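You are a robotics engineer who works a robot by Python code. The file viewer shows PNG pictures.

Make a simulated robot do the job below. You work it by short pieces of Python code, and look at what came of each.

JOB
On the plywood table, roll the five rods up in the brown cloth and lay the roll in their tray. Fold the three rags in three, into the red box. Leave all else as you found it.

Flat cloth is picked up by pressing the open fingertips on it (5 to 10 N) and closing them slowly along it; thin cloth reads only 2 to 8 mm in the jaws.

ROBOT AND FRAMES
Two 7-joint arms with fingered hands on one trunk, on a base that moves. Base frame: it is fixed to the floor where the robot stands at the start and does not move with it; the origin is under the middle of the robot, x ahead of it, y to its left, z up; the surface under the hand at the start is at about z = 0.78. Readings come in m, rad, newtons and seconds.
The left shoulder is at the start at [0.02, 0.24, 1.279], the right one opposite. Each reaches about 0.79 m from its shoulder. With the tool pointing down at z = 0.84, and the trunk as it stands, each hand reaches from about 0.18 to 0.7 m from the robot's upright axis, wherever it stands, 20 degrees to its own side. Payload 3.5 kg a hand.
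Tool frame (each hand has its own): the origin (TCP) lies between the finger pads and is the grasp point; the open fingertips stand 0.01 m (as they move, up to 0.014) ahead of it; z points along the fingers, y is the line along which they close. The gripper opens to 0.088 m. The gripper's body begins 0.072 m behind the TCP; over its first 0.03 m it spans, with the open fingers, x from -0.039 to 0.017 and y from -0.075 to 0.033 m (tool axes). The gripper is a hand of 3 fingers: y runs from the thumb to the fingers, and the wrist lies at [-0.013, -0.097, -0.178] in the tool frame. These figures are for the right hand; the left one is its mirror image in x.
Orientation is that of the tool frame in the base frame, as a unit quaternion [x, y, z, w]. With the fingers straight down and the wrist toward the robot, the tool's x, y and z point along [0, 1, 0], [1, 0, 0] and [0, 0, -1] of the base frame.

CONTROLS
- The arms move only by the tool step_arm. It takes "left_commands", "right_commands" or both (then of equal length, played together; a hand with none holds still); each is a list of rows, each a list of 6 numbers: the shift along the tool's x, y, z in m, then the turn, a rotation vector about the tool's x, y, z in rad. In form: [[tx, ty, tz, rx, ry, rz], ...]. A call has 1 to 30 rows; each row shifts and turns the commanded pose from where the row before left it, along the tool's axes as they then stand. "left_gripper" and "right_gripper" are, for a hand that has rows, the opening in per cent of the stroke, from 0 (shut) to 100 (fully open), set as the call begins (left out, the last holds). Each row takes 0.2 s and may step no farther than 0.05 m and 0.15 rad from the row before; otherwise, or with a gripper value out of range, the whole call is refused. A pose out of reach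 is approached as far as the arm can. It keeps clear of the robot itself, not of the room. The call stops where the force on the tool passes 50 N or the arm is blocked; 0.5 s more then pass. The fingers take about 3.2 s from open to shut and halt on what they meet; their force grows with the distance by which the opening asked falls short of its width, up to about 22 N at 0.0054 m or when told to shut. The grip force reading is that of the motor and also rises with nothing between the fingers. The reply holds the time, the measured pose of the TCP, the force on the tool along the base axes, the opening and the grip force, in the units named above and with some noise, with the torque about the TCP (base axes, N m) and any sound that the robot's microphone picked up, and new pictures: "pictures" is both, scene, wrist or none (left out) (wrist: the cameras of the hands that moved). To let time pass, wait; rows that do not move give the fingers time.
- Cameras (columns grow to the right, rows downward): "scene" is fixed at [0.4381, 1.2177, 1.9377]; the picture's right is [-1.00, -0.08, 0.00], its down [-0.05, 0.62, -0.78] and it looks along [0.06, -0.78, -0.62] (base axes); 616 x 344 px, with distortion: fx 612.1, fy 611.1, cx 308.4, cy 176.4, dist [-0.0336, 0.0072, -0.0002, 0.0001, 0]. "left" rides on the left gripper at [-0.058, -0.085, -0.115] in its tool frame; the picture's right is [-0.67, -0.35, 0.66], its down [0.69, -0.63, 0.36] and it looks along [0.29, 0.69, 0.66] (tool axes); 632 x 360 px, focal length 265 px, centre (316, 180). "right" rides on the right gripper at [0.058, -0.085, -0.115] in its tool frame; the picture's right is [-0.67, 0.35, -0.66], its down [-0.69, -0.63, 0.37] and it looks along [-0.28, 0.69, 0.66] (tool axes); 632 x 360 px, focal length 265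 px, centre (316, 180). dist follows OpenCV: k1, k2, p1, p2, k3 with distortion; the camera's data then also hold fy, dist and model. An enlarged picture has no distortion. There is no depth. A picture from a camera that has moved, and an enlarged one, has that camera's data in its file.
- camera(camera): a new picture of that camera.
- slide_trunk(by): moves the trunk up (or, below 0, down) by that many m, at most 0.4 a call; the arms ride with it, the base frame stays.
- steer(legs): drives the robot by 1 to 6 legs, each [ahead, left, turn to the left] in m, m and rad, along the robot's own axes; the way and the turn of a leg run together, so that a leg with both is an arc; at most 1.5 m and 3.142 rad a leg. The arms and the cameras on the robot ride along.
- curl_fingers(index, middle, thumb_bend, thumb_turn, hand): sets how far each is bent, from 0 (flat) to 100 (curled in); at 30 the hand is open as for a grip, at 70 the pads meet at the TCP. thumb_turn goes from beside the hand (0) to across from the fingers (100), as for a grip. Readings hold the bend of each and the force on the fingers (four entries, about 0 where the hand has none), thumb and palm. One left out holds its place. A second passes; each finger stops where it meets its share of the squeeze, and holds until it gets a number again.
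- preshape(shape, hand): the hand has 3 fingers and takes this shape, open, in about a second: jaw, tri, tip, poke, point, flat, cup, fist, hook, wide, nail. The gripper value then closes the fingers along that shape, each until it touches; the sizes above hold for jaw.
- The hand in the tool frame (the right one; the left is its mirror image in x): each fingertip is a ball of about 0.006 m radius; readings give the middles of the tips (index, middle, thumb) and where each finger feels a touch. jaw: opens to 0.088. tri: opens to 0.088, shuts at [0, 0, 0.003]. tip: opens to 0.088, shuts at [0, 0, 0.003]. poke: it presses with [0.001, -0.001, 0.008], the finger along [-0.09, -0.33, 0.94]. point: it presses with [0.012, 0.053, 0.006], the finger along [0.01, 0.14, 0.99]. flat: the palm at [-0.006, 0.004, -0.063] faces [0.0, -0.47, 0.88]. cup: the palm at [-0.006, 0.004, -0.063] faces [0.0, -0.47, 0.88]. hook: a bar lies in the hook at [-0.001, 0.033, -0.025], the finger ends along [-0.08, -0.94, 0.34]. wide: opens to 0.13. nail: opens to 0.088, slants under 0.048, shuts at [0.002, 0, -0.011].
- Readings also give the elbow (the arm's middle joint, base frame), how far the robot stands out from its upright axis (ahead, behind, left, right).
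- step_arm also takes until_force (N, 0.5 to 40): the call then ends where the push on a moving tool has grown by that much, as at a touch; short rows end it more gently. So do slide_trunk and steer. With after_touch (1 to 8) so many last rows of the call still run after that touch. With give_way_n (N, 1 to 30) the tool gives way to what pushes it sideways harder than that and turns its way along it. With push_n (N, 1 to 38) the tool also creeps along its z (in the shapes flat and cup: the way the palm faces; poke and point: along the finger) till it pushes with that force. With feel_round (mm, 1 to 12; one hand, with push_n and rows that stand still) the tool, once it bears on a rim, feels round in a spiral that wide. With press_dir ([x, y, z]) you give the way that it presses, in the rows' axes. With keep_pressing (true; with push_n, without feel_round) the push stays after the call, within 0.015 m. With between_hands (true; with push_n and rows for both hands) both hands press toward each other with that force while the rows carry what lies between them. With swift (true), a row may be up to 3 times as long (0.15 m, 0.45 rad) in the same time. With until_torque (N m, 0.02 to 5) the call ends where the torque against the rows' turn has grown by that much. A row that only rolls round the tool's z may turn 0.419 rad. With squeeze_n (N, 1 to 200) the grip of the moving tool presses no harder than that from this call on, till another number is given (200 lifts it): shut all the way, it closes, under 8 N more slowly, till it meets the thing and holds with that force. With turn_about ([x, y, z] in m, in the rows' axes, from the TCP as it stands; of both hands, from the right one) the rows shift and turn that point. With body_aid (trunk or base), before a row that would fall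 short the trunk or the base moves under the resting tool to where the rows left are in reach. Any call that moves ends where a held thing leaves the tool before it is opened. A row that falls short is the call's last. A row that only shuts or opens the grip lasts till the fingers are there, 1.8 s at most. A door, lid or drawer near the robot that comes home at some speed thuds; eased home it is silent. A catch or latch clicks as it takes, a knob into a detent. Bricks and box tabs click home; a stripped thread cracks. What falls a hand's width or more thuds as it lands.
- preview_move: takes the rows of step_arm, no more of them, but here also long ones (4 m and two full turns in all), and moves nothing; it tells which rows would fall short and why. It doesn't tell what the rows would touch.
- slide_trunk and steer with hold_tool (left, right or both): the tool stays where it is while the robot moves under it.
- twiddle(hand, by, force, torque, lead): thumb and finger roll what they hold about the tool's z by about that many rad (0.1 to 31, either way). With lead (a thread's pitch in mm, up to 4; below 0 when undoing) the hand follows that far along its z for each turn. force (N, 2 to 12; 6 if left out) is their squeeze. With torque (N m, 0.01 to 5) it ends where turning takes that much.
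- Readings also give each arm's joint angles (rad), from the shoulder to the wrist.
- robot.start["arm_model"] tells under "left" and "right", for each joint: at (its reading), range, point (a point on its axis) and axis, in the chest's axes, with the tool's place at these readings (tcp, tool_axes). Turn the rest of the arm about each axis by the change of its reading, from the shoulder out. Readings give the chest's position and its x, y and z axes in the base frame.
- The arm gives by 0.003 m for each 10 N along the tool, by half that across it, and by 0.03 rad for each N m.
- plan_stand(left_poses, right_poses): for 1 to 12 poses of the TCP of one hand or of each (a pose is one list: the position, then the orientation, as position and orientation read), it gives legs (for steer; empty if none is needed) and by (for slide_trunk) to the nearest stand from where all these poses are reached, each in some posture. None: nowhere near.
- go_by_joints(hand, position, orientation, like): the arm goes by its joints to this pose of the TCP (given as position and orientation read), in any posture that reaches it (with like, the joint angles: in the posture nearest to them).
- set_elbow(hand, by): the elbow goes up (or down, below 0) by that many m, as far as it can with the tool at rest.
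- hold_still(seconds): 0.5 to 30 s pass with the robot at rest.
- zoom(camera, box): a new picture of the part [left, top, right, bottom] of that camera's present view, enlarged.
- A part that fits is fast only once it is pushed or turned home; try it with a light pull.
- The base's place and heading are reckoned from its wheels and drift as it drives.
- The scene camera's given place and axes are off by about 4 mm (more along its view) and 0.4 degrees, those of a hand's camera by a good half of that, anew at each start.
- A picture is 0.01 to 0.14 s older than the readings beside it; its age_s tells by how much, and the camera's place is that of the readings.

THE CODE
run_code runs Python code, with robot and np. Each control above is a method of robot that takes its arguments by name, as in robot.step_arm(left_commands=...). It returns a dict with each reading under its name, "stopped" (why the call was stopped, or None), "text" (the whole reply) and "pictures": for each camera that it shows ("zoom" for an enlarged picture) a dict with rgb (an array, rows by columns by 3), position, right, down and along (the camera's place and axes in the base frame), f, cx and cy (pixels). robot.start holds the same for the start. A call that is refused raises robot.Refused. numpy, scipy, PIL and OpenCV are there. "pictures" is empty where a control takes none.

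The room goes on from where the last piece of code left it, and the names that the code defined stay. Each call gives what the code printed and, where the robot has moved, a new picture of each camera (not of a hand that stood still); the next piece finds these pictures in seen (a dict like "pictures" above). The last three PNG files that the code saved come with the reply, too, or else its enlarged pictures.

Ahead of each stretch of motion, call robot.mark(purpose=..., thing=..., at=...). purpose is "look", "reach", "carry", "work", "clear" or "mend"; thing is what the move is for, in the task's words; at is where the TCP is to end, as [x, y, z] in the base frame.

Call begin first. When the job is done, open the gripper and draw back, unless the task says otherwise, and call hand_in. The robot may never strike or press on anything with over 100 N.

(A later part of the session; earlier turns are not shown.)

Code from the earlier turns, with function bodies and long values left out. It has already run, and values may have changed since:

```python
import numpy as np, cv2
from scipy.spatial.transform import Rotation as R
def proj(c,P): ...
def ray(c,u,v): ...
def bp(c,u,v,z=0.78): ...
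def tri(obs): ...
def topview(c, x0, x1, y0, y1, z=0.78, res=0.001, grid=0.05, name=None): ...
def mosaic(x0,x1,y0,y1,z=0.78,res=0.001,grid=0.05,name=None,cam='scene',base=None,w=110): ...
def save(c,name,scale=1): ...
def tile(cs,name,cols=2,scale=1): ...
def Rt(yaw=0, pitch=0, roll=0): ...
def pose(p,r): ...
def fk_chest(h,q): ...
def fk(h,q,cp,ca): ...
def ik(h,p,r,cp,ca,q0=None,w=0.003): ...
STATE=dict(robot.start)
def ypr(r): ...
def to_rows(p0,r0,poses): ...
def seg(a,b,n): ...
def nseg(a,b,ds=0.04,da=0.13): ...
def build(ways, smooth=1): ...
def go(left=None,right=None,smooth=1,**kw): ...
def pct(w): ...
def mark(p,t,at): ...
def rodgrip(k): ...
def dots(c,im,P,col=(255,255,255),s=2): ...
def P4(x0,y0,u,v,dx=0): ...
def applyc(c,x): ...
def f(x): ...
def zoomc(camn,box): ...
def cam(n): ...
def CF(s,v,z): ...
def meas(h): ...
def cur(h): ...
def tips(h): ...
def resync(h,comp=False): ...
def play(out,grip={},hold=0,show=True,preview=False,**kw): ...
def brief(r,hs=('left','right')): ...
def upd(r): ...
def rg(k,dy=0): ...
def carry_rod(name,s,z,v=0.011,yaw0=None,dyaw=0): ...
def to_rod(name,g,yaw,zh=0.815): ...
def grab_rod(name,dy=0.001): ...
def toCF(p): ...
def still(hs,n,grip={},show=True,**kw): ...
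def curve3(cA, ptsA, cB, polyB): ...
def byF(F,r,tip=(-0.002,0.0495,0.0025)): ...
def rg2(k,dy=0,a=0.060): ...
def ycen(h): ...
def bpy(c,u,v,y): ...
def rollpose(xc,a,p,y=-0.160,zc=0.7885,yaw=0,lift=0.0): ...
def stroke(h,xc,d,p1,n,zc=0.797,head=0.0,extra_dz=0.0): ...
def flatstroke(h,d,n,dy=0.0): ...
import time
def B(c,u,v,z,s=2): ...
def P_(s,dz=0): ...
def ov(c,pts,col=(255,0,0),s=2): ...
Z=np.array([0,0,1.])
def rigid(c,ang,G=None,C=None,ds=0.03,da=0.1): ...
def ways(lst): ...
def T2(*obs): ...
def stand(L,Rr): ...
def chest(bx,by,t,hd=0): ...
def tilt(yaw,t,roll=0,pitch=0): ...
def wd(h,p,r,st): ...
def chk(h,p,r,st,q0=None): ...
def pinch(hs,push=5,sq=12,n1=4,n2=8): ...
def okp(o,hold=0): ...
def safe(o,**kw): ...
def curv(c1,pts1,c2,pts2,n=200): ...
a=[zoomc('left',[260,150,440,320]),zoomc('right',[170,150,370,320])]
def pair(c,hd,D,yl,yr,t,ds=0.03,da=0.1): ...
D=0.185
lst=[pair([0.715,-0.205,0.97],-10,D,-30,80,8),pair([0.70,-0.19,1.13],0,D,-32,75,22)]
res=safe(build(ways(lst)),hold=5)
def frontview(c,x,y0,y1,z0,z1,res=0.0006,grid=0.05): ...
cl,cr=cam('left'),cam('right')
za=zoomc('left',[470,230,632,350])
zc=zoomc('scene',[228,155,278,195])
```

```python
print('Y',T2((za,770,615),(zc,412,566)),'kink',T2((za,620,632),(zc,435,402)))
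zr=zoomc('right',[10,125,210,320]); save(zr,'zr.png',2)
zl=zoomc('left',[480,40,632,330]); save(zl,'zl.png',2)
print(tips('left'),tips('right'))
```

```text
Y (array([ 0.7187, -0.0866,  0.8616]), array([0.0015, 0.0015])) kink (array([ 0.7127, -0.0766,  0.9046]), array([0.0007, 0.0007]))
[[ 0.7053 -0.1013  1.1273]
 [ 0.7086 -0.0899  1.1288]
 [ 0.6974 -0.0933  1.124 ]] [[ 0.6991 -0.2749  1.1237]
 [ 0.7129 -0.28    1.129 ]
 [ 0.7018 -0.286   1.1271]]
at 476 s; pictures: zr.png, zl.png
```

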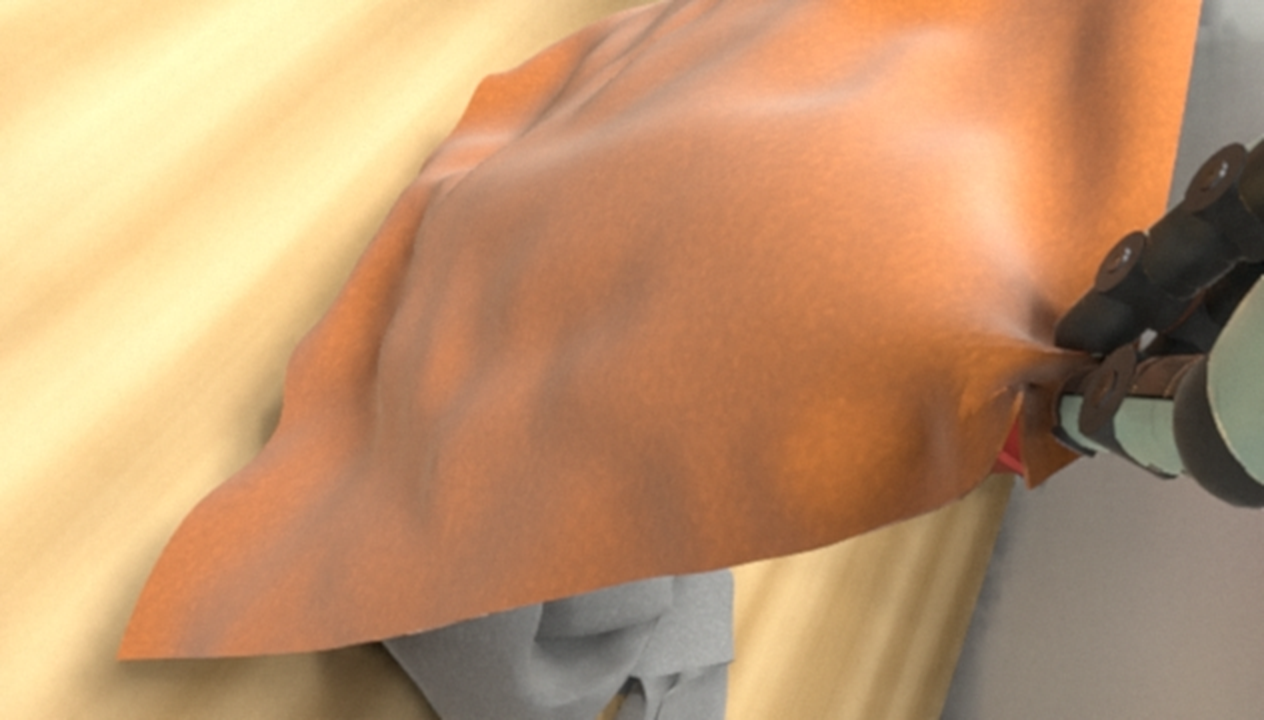

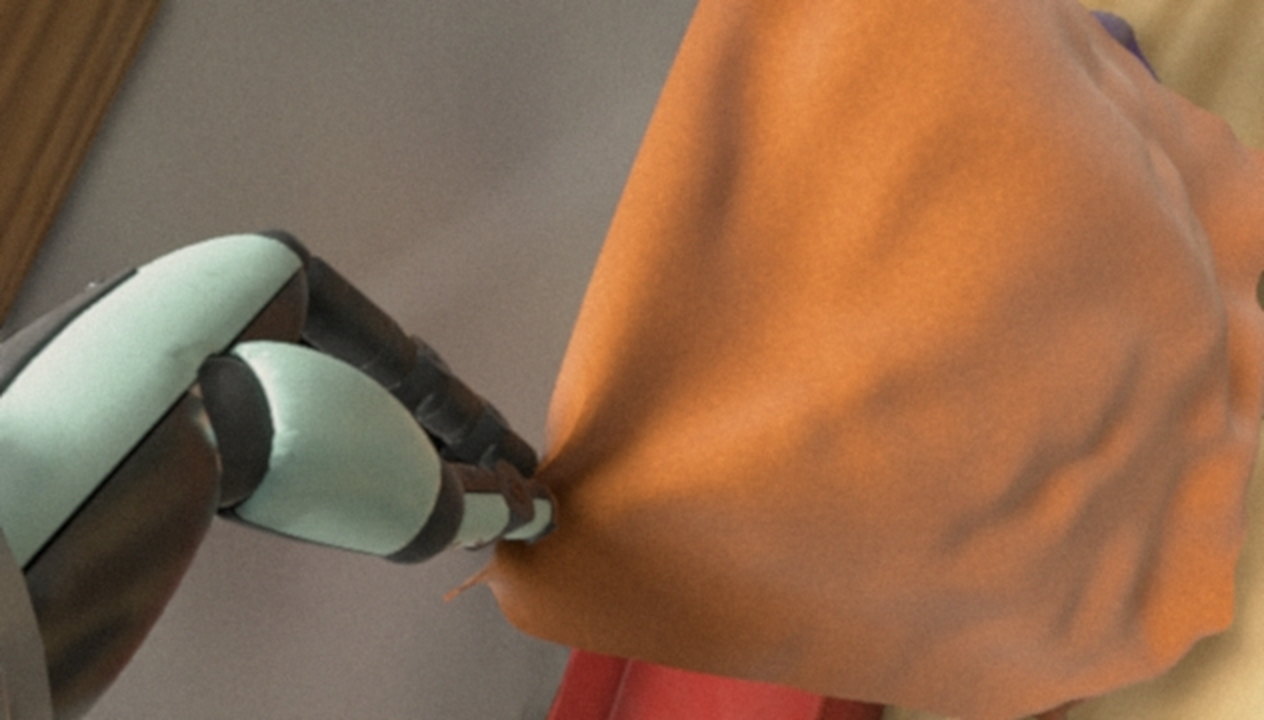

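```python
lst=[pair([0.725,-0.205,1.075],0,D,-33,72,15,0.03),pair([0.69,-0.21,1.01],0,D,-35,70,8,0.025),pair([0.60,-0.21,0.915],0,D,-38,65,-8,0.025),pair([0.505,-0.21,0.865],0,D,-40,62,-22,0.02)]
mark('work','orange rag',lst[-1]['right'][0])
res=safe(build(ways(lst)),hold=1)
tile([cam('left'),cam('right')],'lr.png',1,1.6)
mosaic(0.42,0.82,-0.42,-0.02,z=0.782,res=0.0005,grid=0.05,name='m.png')
```

```text
18 rows; every row is in reach
  err left [ 0.9 -0.1  0.8]
  err right [ 0.2  0.6 -0.2]
t 480.5 stopped None
  left [ 0.5059 -0.1176  0.8658] ypr [-42.2 -16.9 -14.6] F [-0.4, -1.1, 0.9] gap 0.0 gf 11.9 ff [0.0, 0.0, 0.0, 0.0, 0.1, 0.1] elb [0.552, 0.231, 0.988]
  right [ 0.5052 -0.3019  0.8648] ypr [ 63.6 -10.1  19.9] F [-0.8, -0.2, 1.4] gap 0.0 gf 12.0 ff [0.0, 0.0, 0.0, 0.1, 0.0, 0.0] elb [0.355, -0.578, 1.168]
at 483 s; pictures: scene, right, left, lr.png, m.png
```

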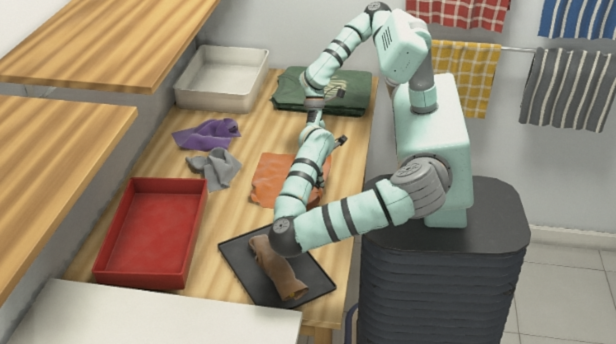

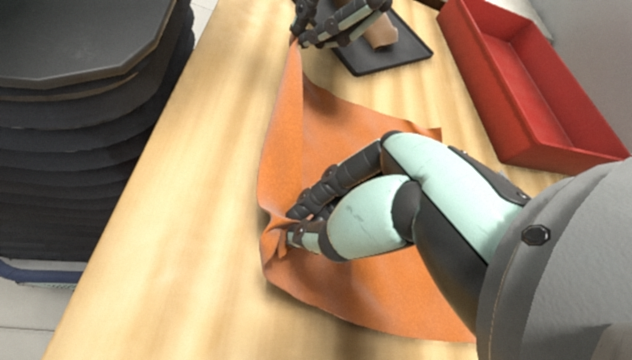

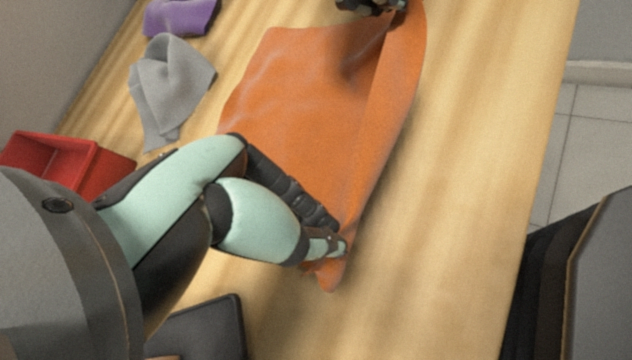

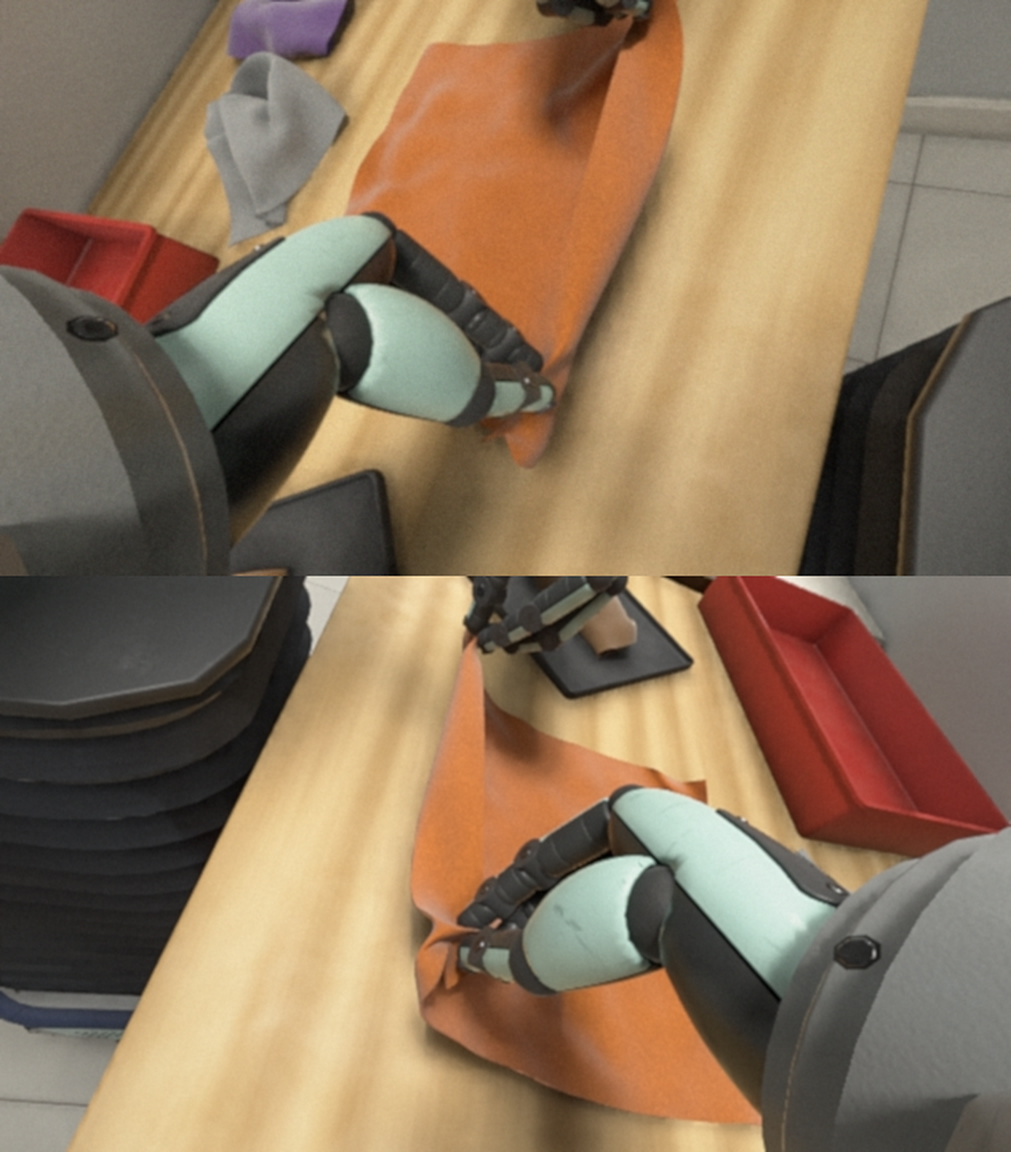

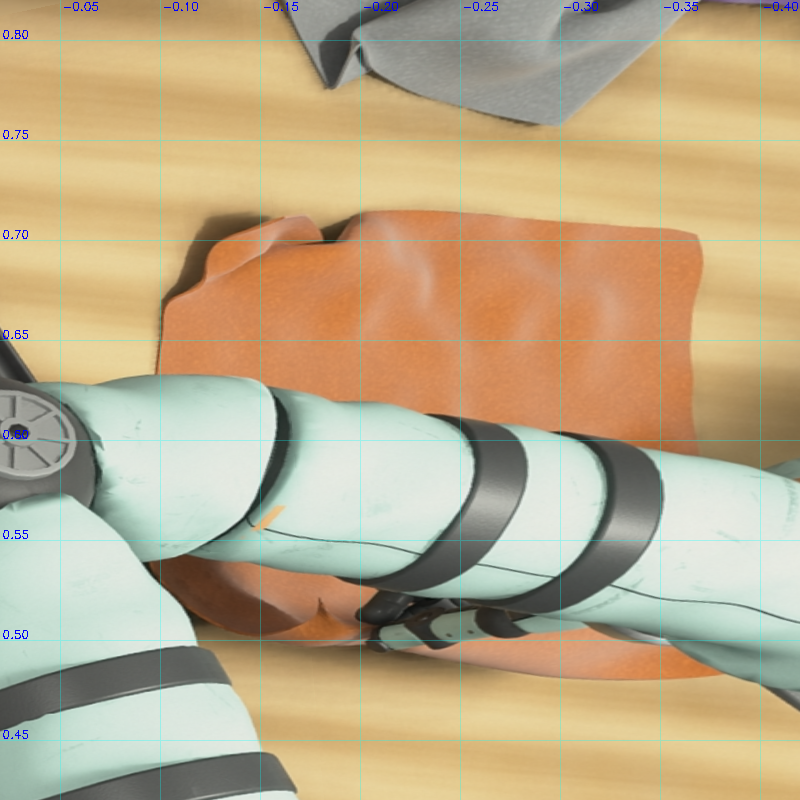

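```python
def sim2(path,L=0.285,lg=0.015,ky=40.,mu=0.5,N=39,v=0.08,wall=None,snap=False):
    ds=L/(N-1); g=9.81; Bb=g*lg**3; m=ds; dt=2.5e-4; ks=m*2500**2; kc=m*1500**2
    path=np.array(path,float); sl=np.r_[0,np.cumsum(np.linalg.norm(np.diff(path,axis=0),axis=1))]
    X=np.c_[np.full(N,path[0,0])+0.004*np.linspace(0,1,N)**3*-1,path[0,1]-np.arange(N)*ds]; Vv=np.zeros((N,2)); th0=np.zeros(N-2); anc=X[:,0].copy()
    I,J=np.meshgrid(np.arange(N),np.arange(N-1),indexing='ij'); far=(np.abs(I-J-0.5)>2.6)
    T=sl[-1]/v+0.4; S=[]; marks=list(sl[1:]/v); pairs=None
    for k in range(int(T/dt)):
        t=k*dt; s=min(v*t,sl[-1]); X[0]=[np.interp(s,sl,path[:,0]),np.interp(s,sl,path[:,1])]
        E=np.diff(X,axis=0); l=np.hypot(E[:,0],E[:,1]); U_=E/l[:,None]; F=np.zeros((N,2)); F[:,1]=-m*g
        dv=np.diff(Vv,axis=0); f=(ks*(l-ds)+m*300*(dv*U_).sum(1))[:,None]*U_; F[:-1]+=f; F[1:]-=f
        th=np.arctan2(U_[:-1,0]*U_[1:,1]-U_[:-1,1]*U_[1:,0],(U_[:-1]*U_[1:]).sum(1)); e=np.clip(th-th0,-ky*ds,ky*ds); th0=th-e
        M=Bb/ds*(e+0.3*th)/1.3; n=np.c_[-U_[:,1],U_[:,0]]/ds
        F[:-2]-=M[:,None]*n[:-1]; F[1:-1]+=M[:,None]*(n[:-1]+n[1:]); F[2:]-=M[:,None]*n[1:]
        pen=np.maximum(0,-X[:,1]); Nn=np.maximum(0,kc*pen-(pen>0)*m*500*Vv[:,1]); F[:,1]+=Nn
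        ft=np.clip(kc*(anc-X[:,0]),-mu*Nn,mu*Nn); anc=X[:,0]+ft/kc; F[:,0]+=ft
        if k%40==0:
            C=(X[:-1]+X[1:])/2; d=np.hypot(X[:,None,0]-C[None,:,0],X[:,None,1]-C[None,:,1]); pairs=np.nonzero(far&(d<ds*0.5+0.005))
        i,j=pairs
        if len(i):
            w=np.clip(((X[i]-X[j])*U_[j]).sum(1)/l[j],0,1); d=X[i]-X[j]-w[:,None]*E[j]; dn=np.hypot(d[:,0],d[:,1])+1e-9; p=np.maximum(0,0.0025-dn); nn=d/dn[:,None]
            vr=Vv[i]-Vv[j]*(1-w[:,None])-Vv[j+1]*w[:,None]; vn=(vr*nn).sum(1); fn=np.maximum(0,0.2*kc*p-(p>0)*m*150*vn); vt=vr-vn[:,None]*nn; vtn=np.hypot(vt[:,0],vt[:,1])+1e-9
            ff=fn[:,None]*nn-(np.minimum(mu*fn,m*600*vtn)/vtn)[:,None]*vt
            np.add.at(F,i,ff); np.add.at(F,j,-ff*(1-w[:,None])); np.add.at(F,j+1,-ff*w[:,None])
        Vv+=dt*(F/m-12*Vv); Vv[0]=0; X[1:]+=dt*Vv[1:]
        if marks and t>=marks[0]: S.append(X.copy()); marks.pop(0)
    S.append(X.copy()); return S
def draw(Ss,name,cols=3):
    ims=[]
    for S in Ss:
        im=np.full((330,400,3),255,np.uint8)
        for x in np.arange(-0.05,0.16,0.05): cv2.line(im,(int(120+x*1600),0),(int(120+x*1600),330),(220,220,220),1)
        for k,X in enumerate(S): cv2.polylines(im,[np.c_[120+X[:,0]*1600,320-X[:,1]*1600].astype(np.int32)],False,(0,0,0) if k==len(S)-1 else [(255,0,0),(0,160,0),(0,0,255),(200,120,0),(160,0,160)][k%5],2 if k==len(S)-1 else 1,cv2.LINE_AA)
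        ims.append(im)
    tile(ims,name,cols)
def rep(X,L):
    N=len(X); s=np.linspace(0,L,N); x=X[::-1,0]; a=np.argmax(x[:N*2//3]); b=a+np.argmin(x[a:]); return dict(free=x[0].round(3),f1=(s[a].round(3),x[a].round(3)),f2=(s[b].round(3),x[b].round(3)),hand=x[-1].round(3),h=X[3:,1].max().round(3))
t0=time.time()
Lp=0.285
def zpath(a1,h1,a2,h2,a3): return [(0,Lp+0.005),(0.01,Lp-0.01),(a1,h1),(a2,h2),(a3,0.012)]
Ss=[]
for pth in(zpath(0.10,0.19,0.0,0.10,0.085),zpath(0.11,0.20,-0.02,0.11,0.085),zpath(0.12,0.19,-0.03,0.10,0.085)):
    S=sim2(pth); Ss.append(S); print(rep(S[-1],Lp))
draw(Ss,'s.png'); print(time.time()-t0)
```

```text
{'free': np.float64(-0.003), 'f1': (np.float64(0.112), np.float64(0.109)), 'f2': (np.float64(0.21), np.float64(0.018)), 'hand': np.float64(0.085), 'h': np.float64(0.011)}
{'free': np.float64(-0.003), 'f1': (np.float64(0.105), np.float64(0.098)), 'f2': (np.float64(0.202), np.float64(0.006)), 'hand': np.float64(0.085), 'h': np.float64(0.013)}
{'free': np.float64(-0.003), 'f1': (np.float64(0.105), np.float64(0.098)), 'f2': (np.float64(0.202), np.float64(0.006)), 'hand': np.float64(0.085), 'h': np.float64(0.012)}
9.782880544662476
at 483 s; pictures: s.png
```

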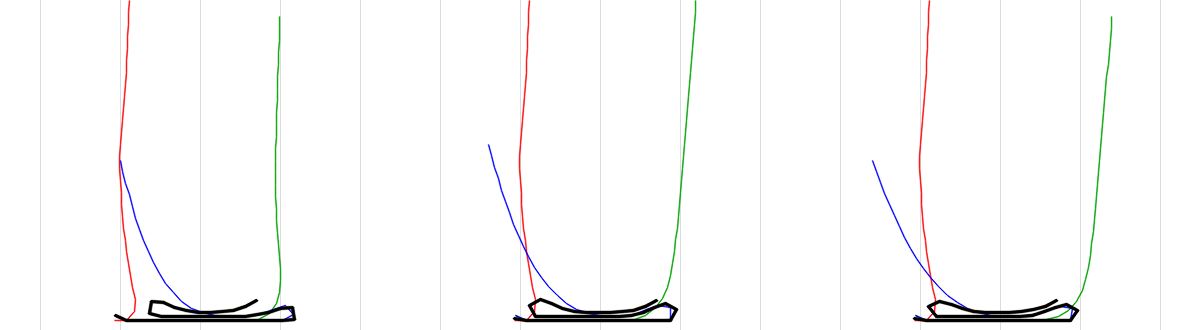

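```python
Ss=[]
for pth in(zpath(0.10,0.20,-0.01,0.11,0.08),zpath(0.105,0.205,-0.025,0.115,0.08),zpath(0.115,0.20,-0.04,0.11,0.08)):
    for lg,ky in((0.014,100),(0.02,30),(0.022,100)):
        S=sim2(pth,lg=lg,ky=ky); Ss.append(S); r=rep(S[-1],Lp); print(pth[2:4],lg,ky,{k:np.array(v).tolist() for k,v in r.items()})
draw(Ss,'s.png')
```

```text
[(0.1, 0.2), (-0.01, 0.11)] 0.014 100 {'free': -0.003, 'f1': [0.105, 0.102], 'f2': [0.21, 0.008], 'hand': 0.08, 'h': 0.012}
[(0.1, 0.2), (-0.01, 0.11)] 0.02 30 {'free': -0.003, 'f1': [0.105, 0.101], 'f2': [0.21, 0.01], 'hand': 0.08, 'h': 0.015}
[(0.1, 0.2), (-0.01, 0.11)] 0.022 100 {'free': -0.003, 'f1': [0.105, 0.102], 'f2': [0.21, 0.01], 'hand': 0.08, 'h': 0.02}
[(0.105, 0.205), (-0.025, 0.115)] 0.014 100 {'free': -0.003, 'f1': [0.098, 0.094], 'f2': [0.202, 0.001], 'hand': 0.08, 'h': 0.013}
[(0.105, 0.205), (-0.025, 0.115)] 0.02 30 {'free': -0.003, 'f1': [0.098, 0.094], 'f2': [0.202, 0.002], 'hand': 0.08, 'h': 0.015}
[(0.105, 0.205), (-0.025, 0.115)] 0.022 100 {'free': -0.003, 'f1': [0.098, 0.093], 'f2': [0.195, 0.0], 'hand': 0.08, 'h': 0.019}
[(0.115, 0.2), (-0.04, 0.11)] 0.014 100 {'free': -0.003, 'f1': [0.098, 0.091], 'f2': [0.195, -0.003], 'hand': 0.08, 'h': 0.012}
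[(0.115, 0.2), (-0.04, 0.11)] 0.02 30 {'free': -0.003, 'f1': [0.098, 0.091], 'f2': [0.195, -0.003], 'hand': 0.08, 'h': 0.014}
[(0.115, 0.2), (-0.04, 0.11)] 0.022 100 {'free': -0.003, 'f1': [0.098, 0.09], 'f2': [0.195, -0.003], 'hand': 0.08, 'h': 0.019}
at 483 s; pictures: s.png
```

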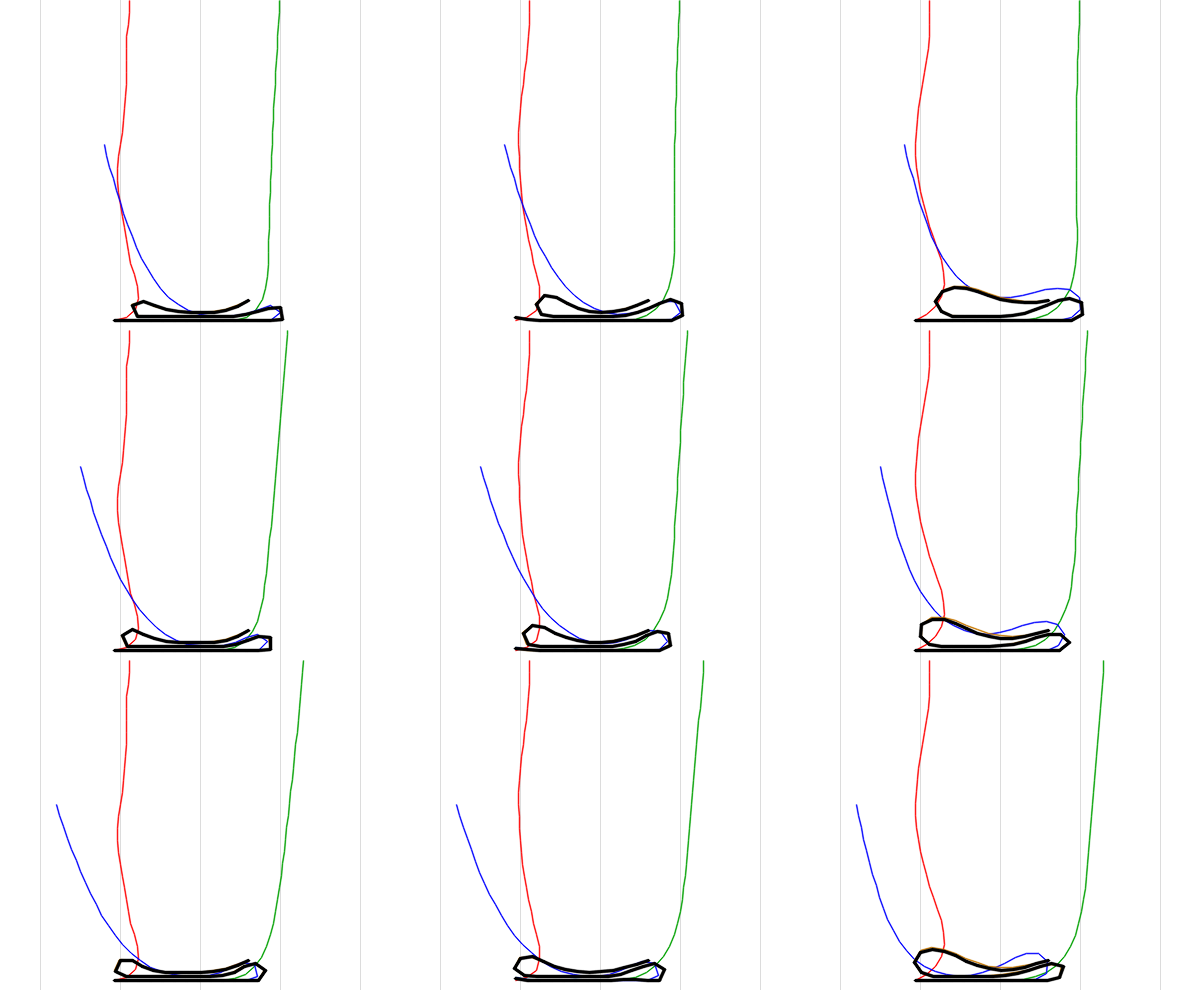

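```python
OB=np.array([0.830,0.039,0]); HB=2.8; EA=np.array([np.cos(np.radians(HB)),np.sin(np.radians(HB)),0]); EL_=np.array([-EA[1],EA[0],0])
def bx(a,l,z): return OB+EA*a+EL_*l+Z*z
lst=[pair([0.575,-0.21,0.98],0,D,-38,65,-5,0.035),pair([0.68,-0.195,1.11],0,D,-36,68,15,0.035),pair([0.75,-0.09,1.16],1,D,-36,68,27,0.03),pair(bx(0.012,0.012,1.16),HB,D,-36,66,33,0.02)]
mark('carry','orange rag',lst[-1]['right'][0])
res=safe(build(ways(lst),smooth=2),hold=5)
cl,cr=cam('left'),cam('right')
tile([cl,cr],'lr.png',1,1.6)
zc=zoomc('scene',[90,100,290,300]); save(zc,'zc.png',2)
```

```text
23 rows; every row is in reach
  err left [0.7 0.6 0.3]
  err right [ 2.6 -1.7 -1.4]
t 489.6 stopped None
  left [0.8376 0.1446 1.1603] ypr [-37.9  26.1  20.8] F [-0.11, -0.9, -0.22] gap 0.0 gf 11.7 ff [0.0, 0.1, 0.0, 0.1, 0.0, 0.0] elb [0.52, 0.355, 1.084]
  right [ 0.8485 -0.0425  1.1586] ypr [ 72.1  12.7 -30.5] F [1.19, 0.03, -0.5] gap 0.0 gf 11.6 ff [0.1, 0.1, 0.0, 0.0, 0.1, 0.0] elb [0.549, -0.357, 1.228]
at 490 s; pictures: scene, right, left, lr.png, zc.png
```

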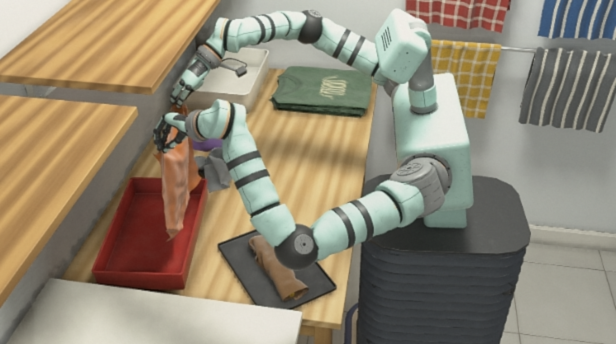

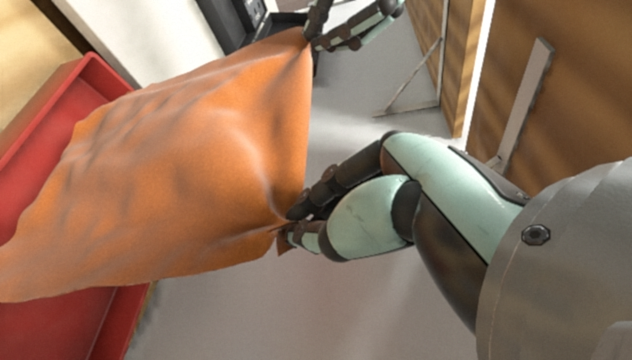

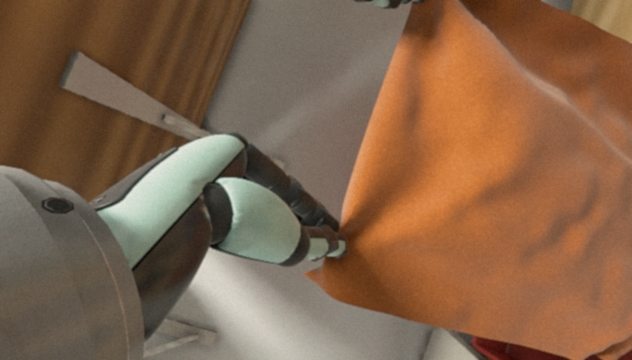

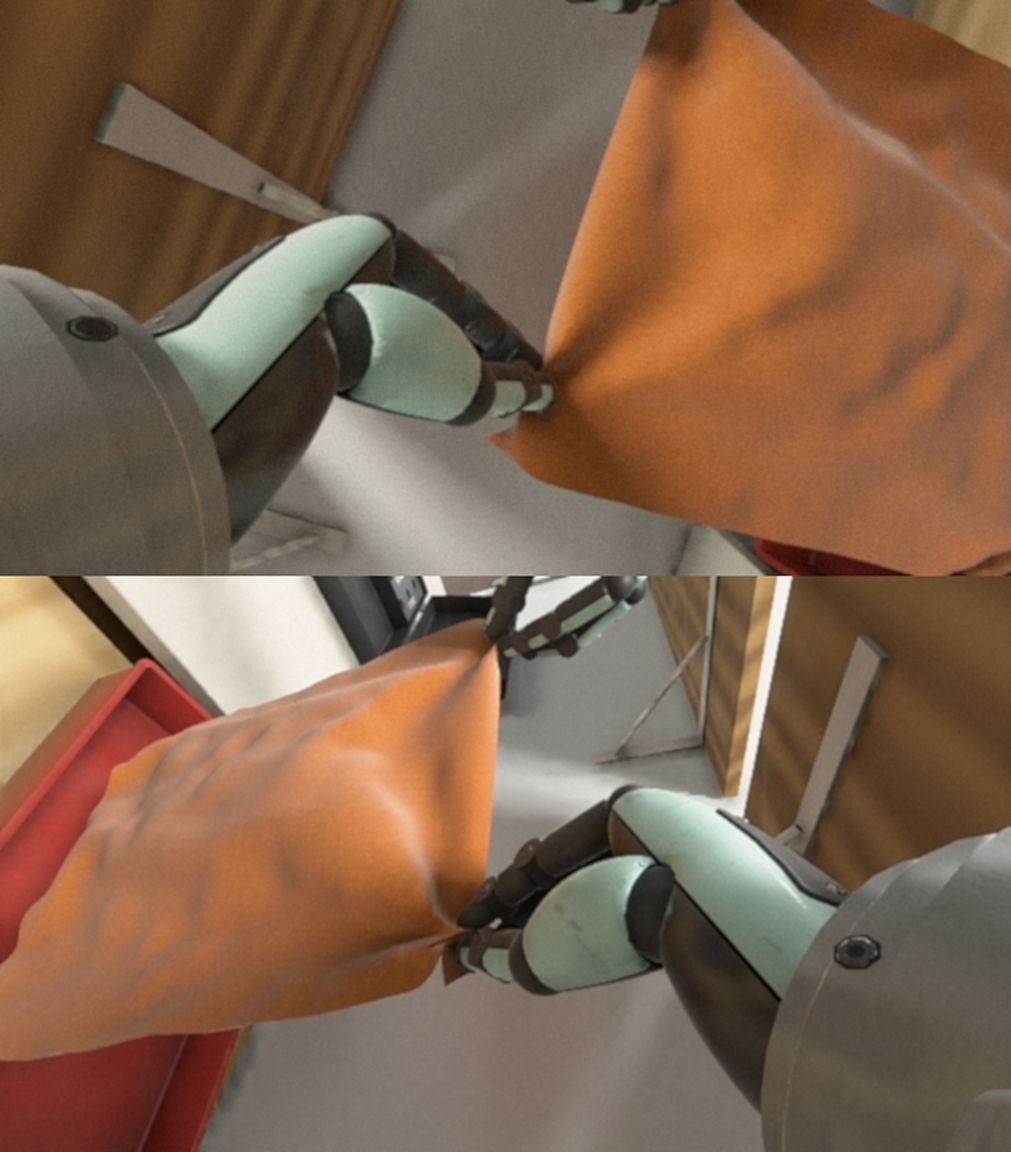

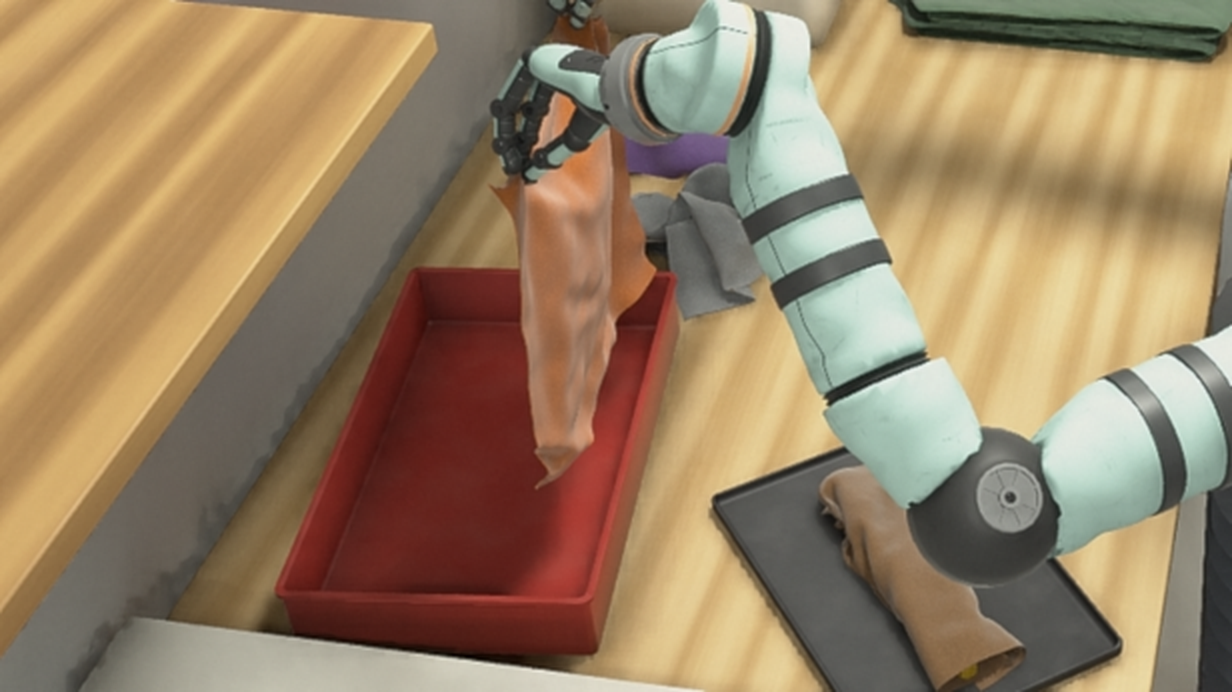

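```python
z1=zoomc('scene',[150,160,220,250]); save(z1,'z1.png',2)
z2=zoomc('right',[0,90,180,310]); save(z2,'z2.png',2)
```

```text
at 490 s; pictures: z1.png, z2.png
```

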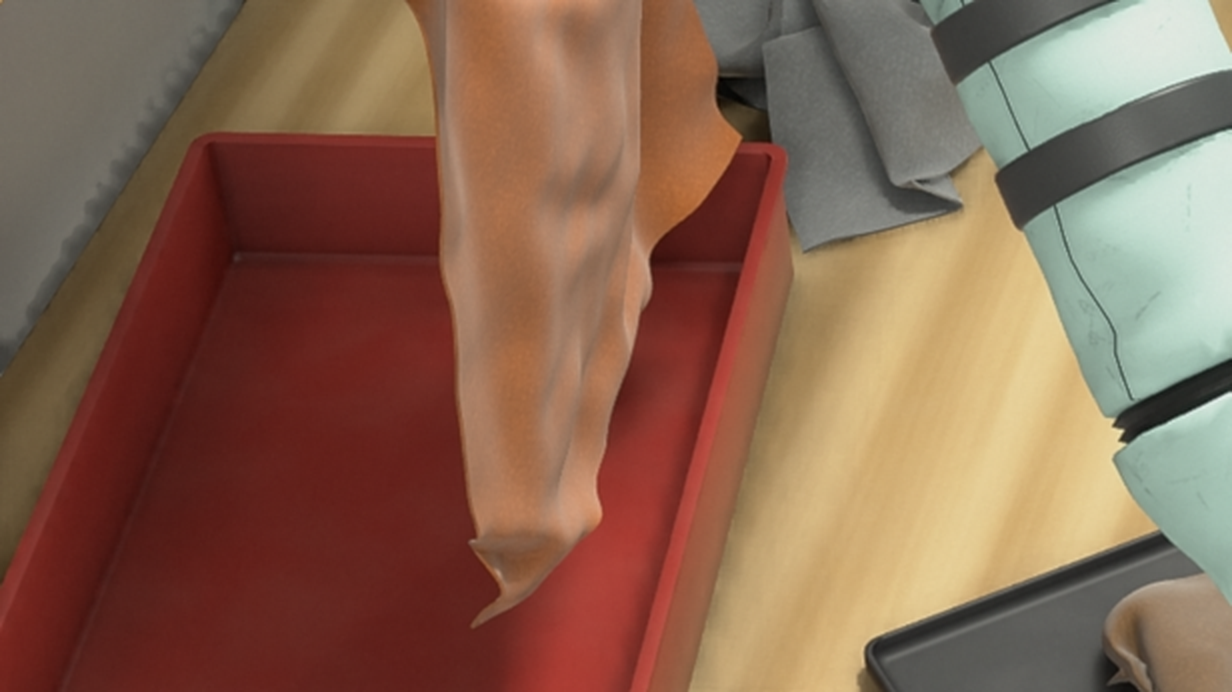

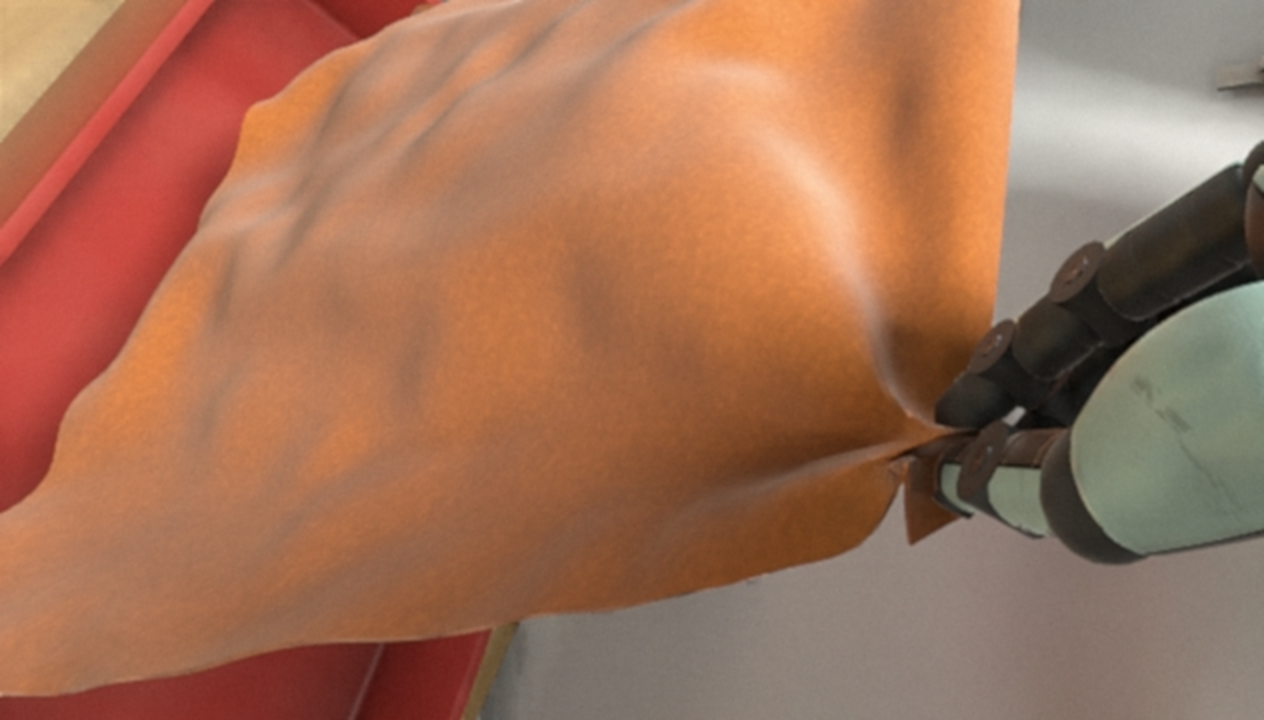

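```python
print(T2((z1,599,520),(z2,250,107)))
print(T2((z1,648,290),(z2,72,405)))
print('Y',[bpy(z1,473/2,627/2,y).round(3) for y in(0.15,0.16,0.17)])
print('O3',[bpy(z1,741/2,138/2,y).round(3) for y in(-0.075,-0.085,-0.095)])
print('right side',T2((z1,718,65),(z2,30,694)))
```

```text
(array([0.8403, 0.1004, 0.8751]), array([0.0021, 0.0021]))
(array([ 0.8489, -0.0104,  0.881 ]), array([0.0017, 0.0017]))
Y [array([0.868, 0.15 , 0.871]), array([0.864, 0.16 , 0.881]), array([0.86 , 0.17 , 0.891])]
O3 [array([ 0.827, -0.075,  0.899]), array([ 0.83 , -0.085,  0.891]), array([ 0.833, -0.095,  0.883])]
right side (array([ 0.8439, -0.083 ,  0.9307]), array([0.0114, 0.0114]))
at 490 s; pictures: none, as the robot has not moved
```

```python
A0=0.026; ZF=0.785
mark('work','orange rag',bx(A0+0.105,-0.08,ZF+0.2))
res=safe(build(ways([pair(bx(A0-0.002,0.014,1.16),HB,D,-36,66,31,0.006)])))
res=upd(robot.slide_trunk(by=-0.088)); brief(res); resync('left'); resync('right')
print(STATE['chest position'],STATE['chest axes'][0],STATE['trunk travel left (down, up)'])
z1=zoomc('scene',[110,150,250,290]); save(z1,'z1.png',2)
lst=[pair(bx(A0+0.012,0.014,ZF+0.268),HB,D,-36,66,29,0.01),pair(bx(A0+0.105,0.014,ZF+0.200),HB,D,-38,64,24,0.013)]
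o=build(ways(lst)); 
o2=build(ways([pair(bx(A0+0.105,0.014,ZF+0.200),HB,D,-38,64,24),pair(bx(A0-0.025,0.014,ZF+0.112),HB,D,-38,64,15),pair(bx(A0+0.08,0.014,ZF+0.014),HB,D,-40,64,16)])); okp(o2)
```

```text
3 rows; every row is in reach
  err left [0.1 0.6 0.3]
  err right [-0.2  0.4  0.4]
t 491.3 stopped None
  left [0.8489 0.1471 1.1603] ypr [-37.3  24.8  19.5] F [-0.2, -0.4, -0.8] gap 0.0 gf 12.1 ff [0.1, 0.0, 0.0, 0.0, 0.0, 0.0] elb [0.525, 0.348, 1.089]
  right [ 0.8576 -0.0378  1.1604] ypr [ 71.8  12.4 -28.7] F [0.9, -0.7, -1.3] gap 0.0 gf 11.9 ff [0.0, 0.0, 0.0, 0.0, 0.1, 0.1] elb [0.553, -0.342, 1.225]
t 493.0 stopped None
  left [0.8468 0.1473 1.0748] ypr [-37.5  24.7  19.4] F [-1.2, -0.2, -0.3] gap 0.0 gf 11.6 ff [0.0, 0.0, 0.0, 0.0, 0.0, 0.1] elb [0.542, 0.381, 1.017]
  right [ 0.8554 -0.0376  1.0752] ypr [ 71.8  12.4 -28.7] F [0.3, -0.8, -1.1] gap 0.0 gf 11.8 ff [0.0, 0.0, 0.0, 0.1, 0.0, 0.0] elb [0.61, -0.351, 1.072]
[0.2626, -0.0577, 0.991] [0.9354, 0.0042, -0.3536] [-0.086, 0.369]
16 rows; every row is in reach
at 494 s; pictures: scene, right, left, z1.png
```

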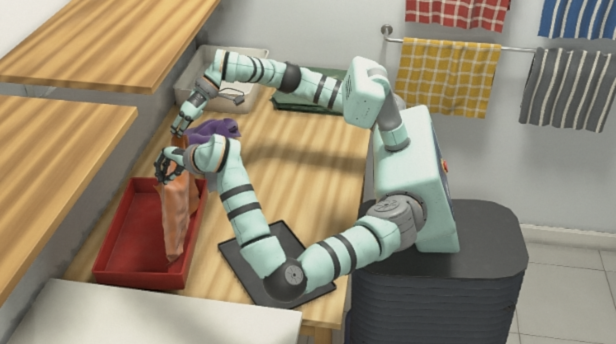

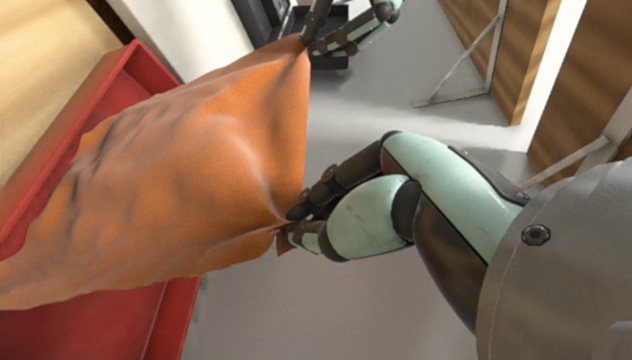

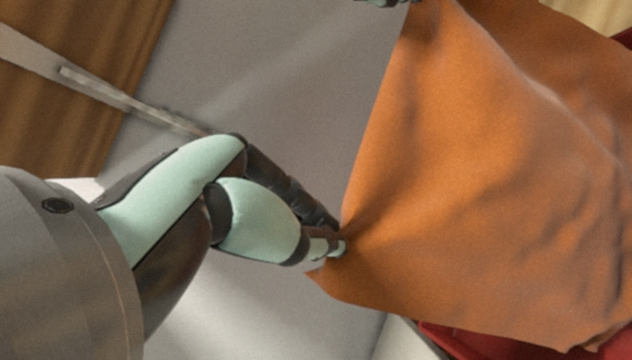

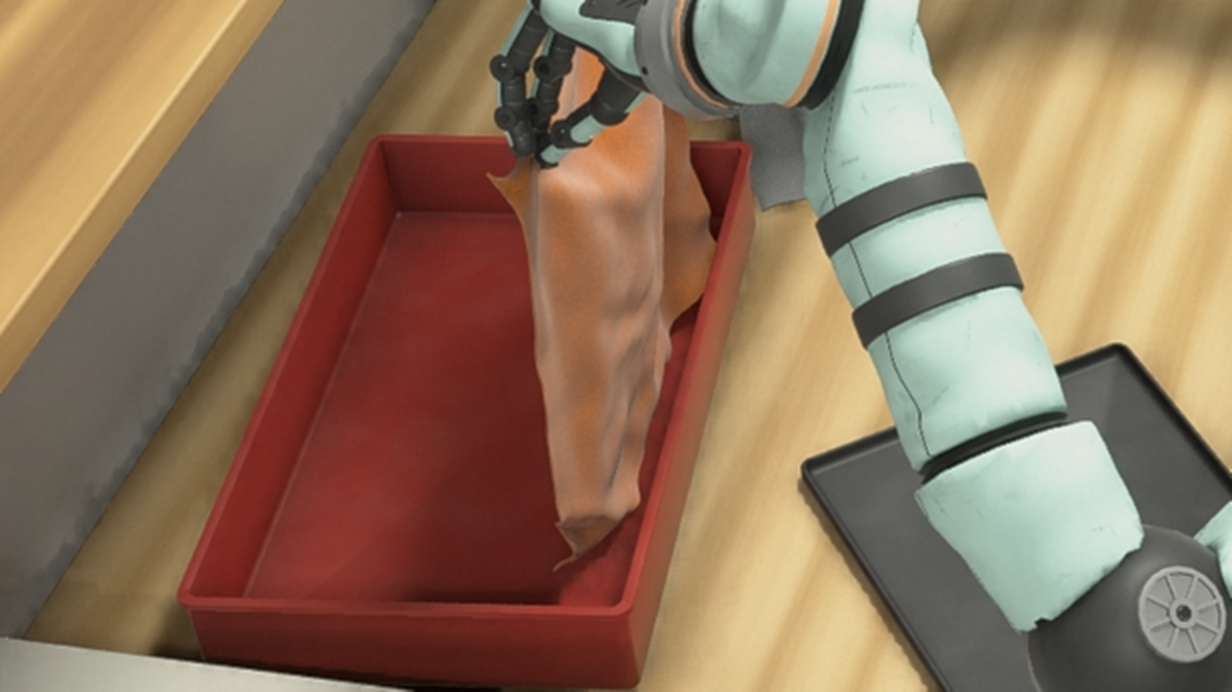

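```python
res=safe(o)
z1=zoomc('scene',[110,160,240,290]); save(z1,'z1.png',2)
tile([cam('left'),cam('right')],'lr.png',1,1.6)
```

```text
12 rows; every row is in reach
  err left [ 2.4  0.  -2.9]
  err right [ 3.9  0.2 -2.3]
t 497.7 stopped None
  left [0.958  0.1518 0.9821] ypr [-37.5  18.7  15.3] F [-1.0, -2.6, -2.6] gap 0.0 gf 11.7 ff [0.1, 0.0, 0.0, 0.1, 0.0, 0.1] elb [0.586, 0.321, 0.983]
  right [ 0.9686 -0.0328  0.9827] ypr [ 68.9  10.  -22. ] F [0.7, -0.3, 0.5] gap 0.0 gf 11.6 ff [0.0, 0.1, 0.0, 0.1, 0.0, 0.1] elb [0.618, -0.246, 1.05]
at 499 s; pictures: scene, right, left, z1.png, lr.png
```

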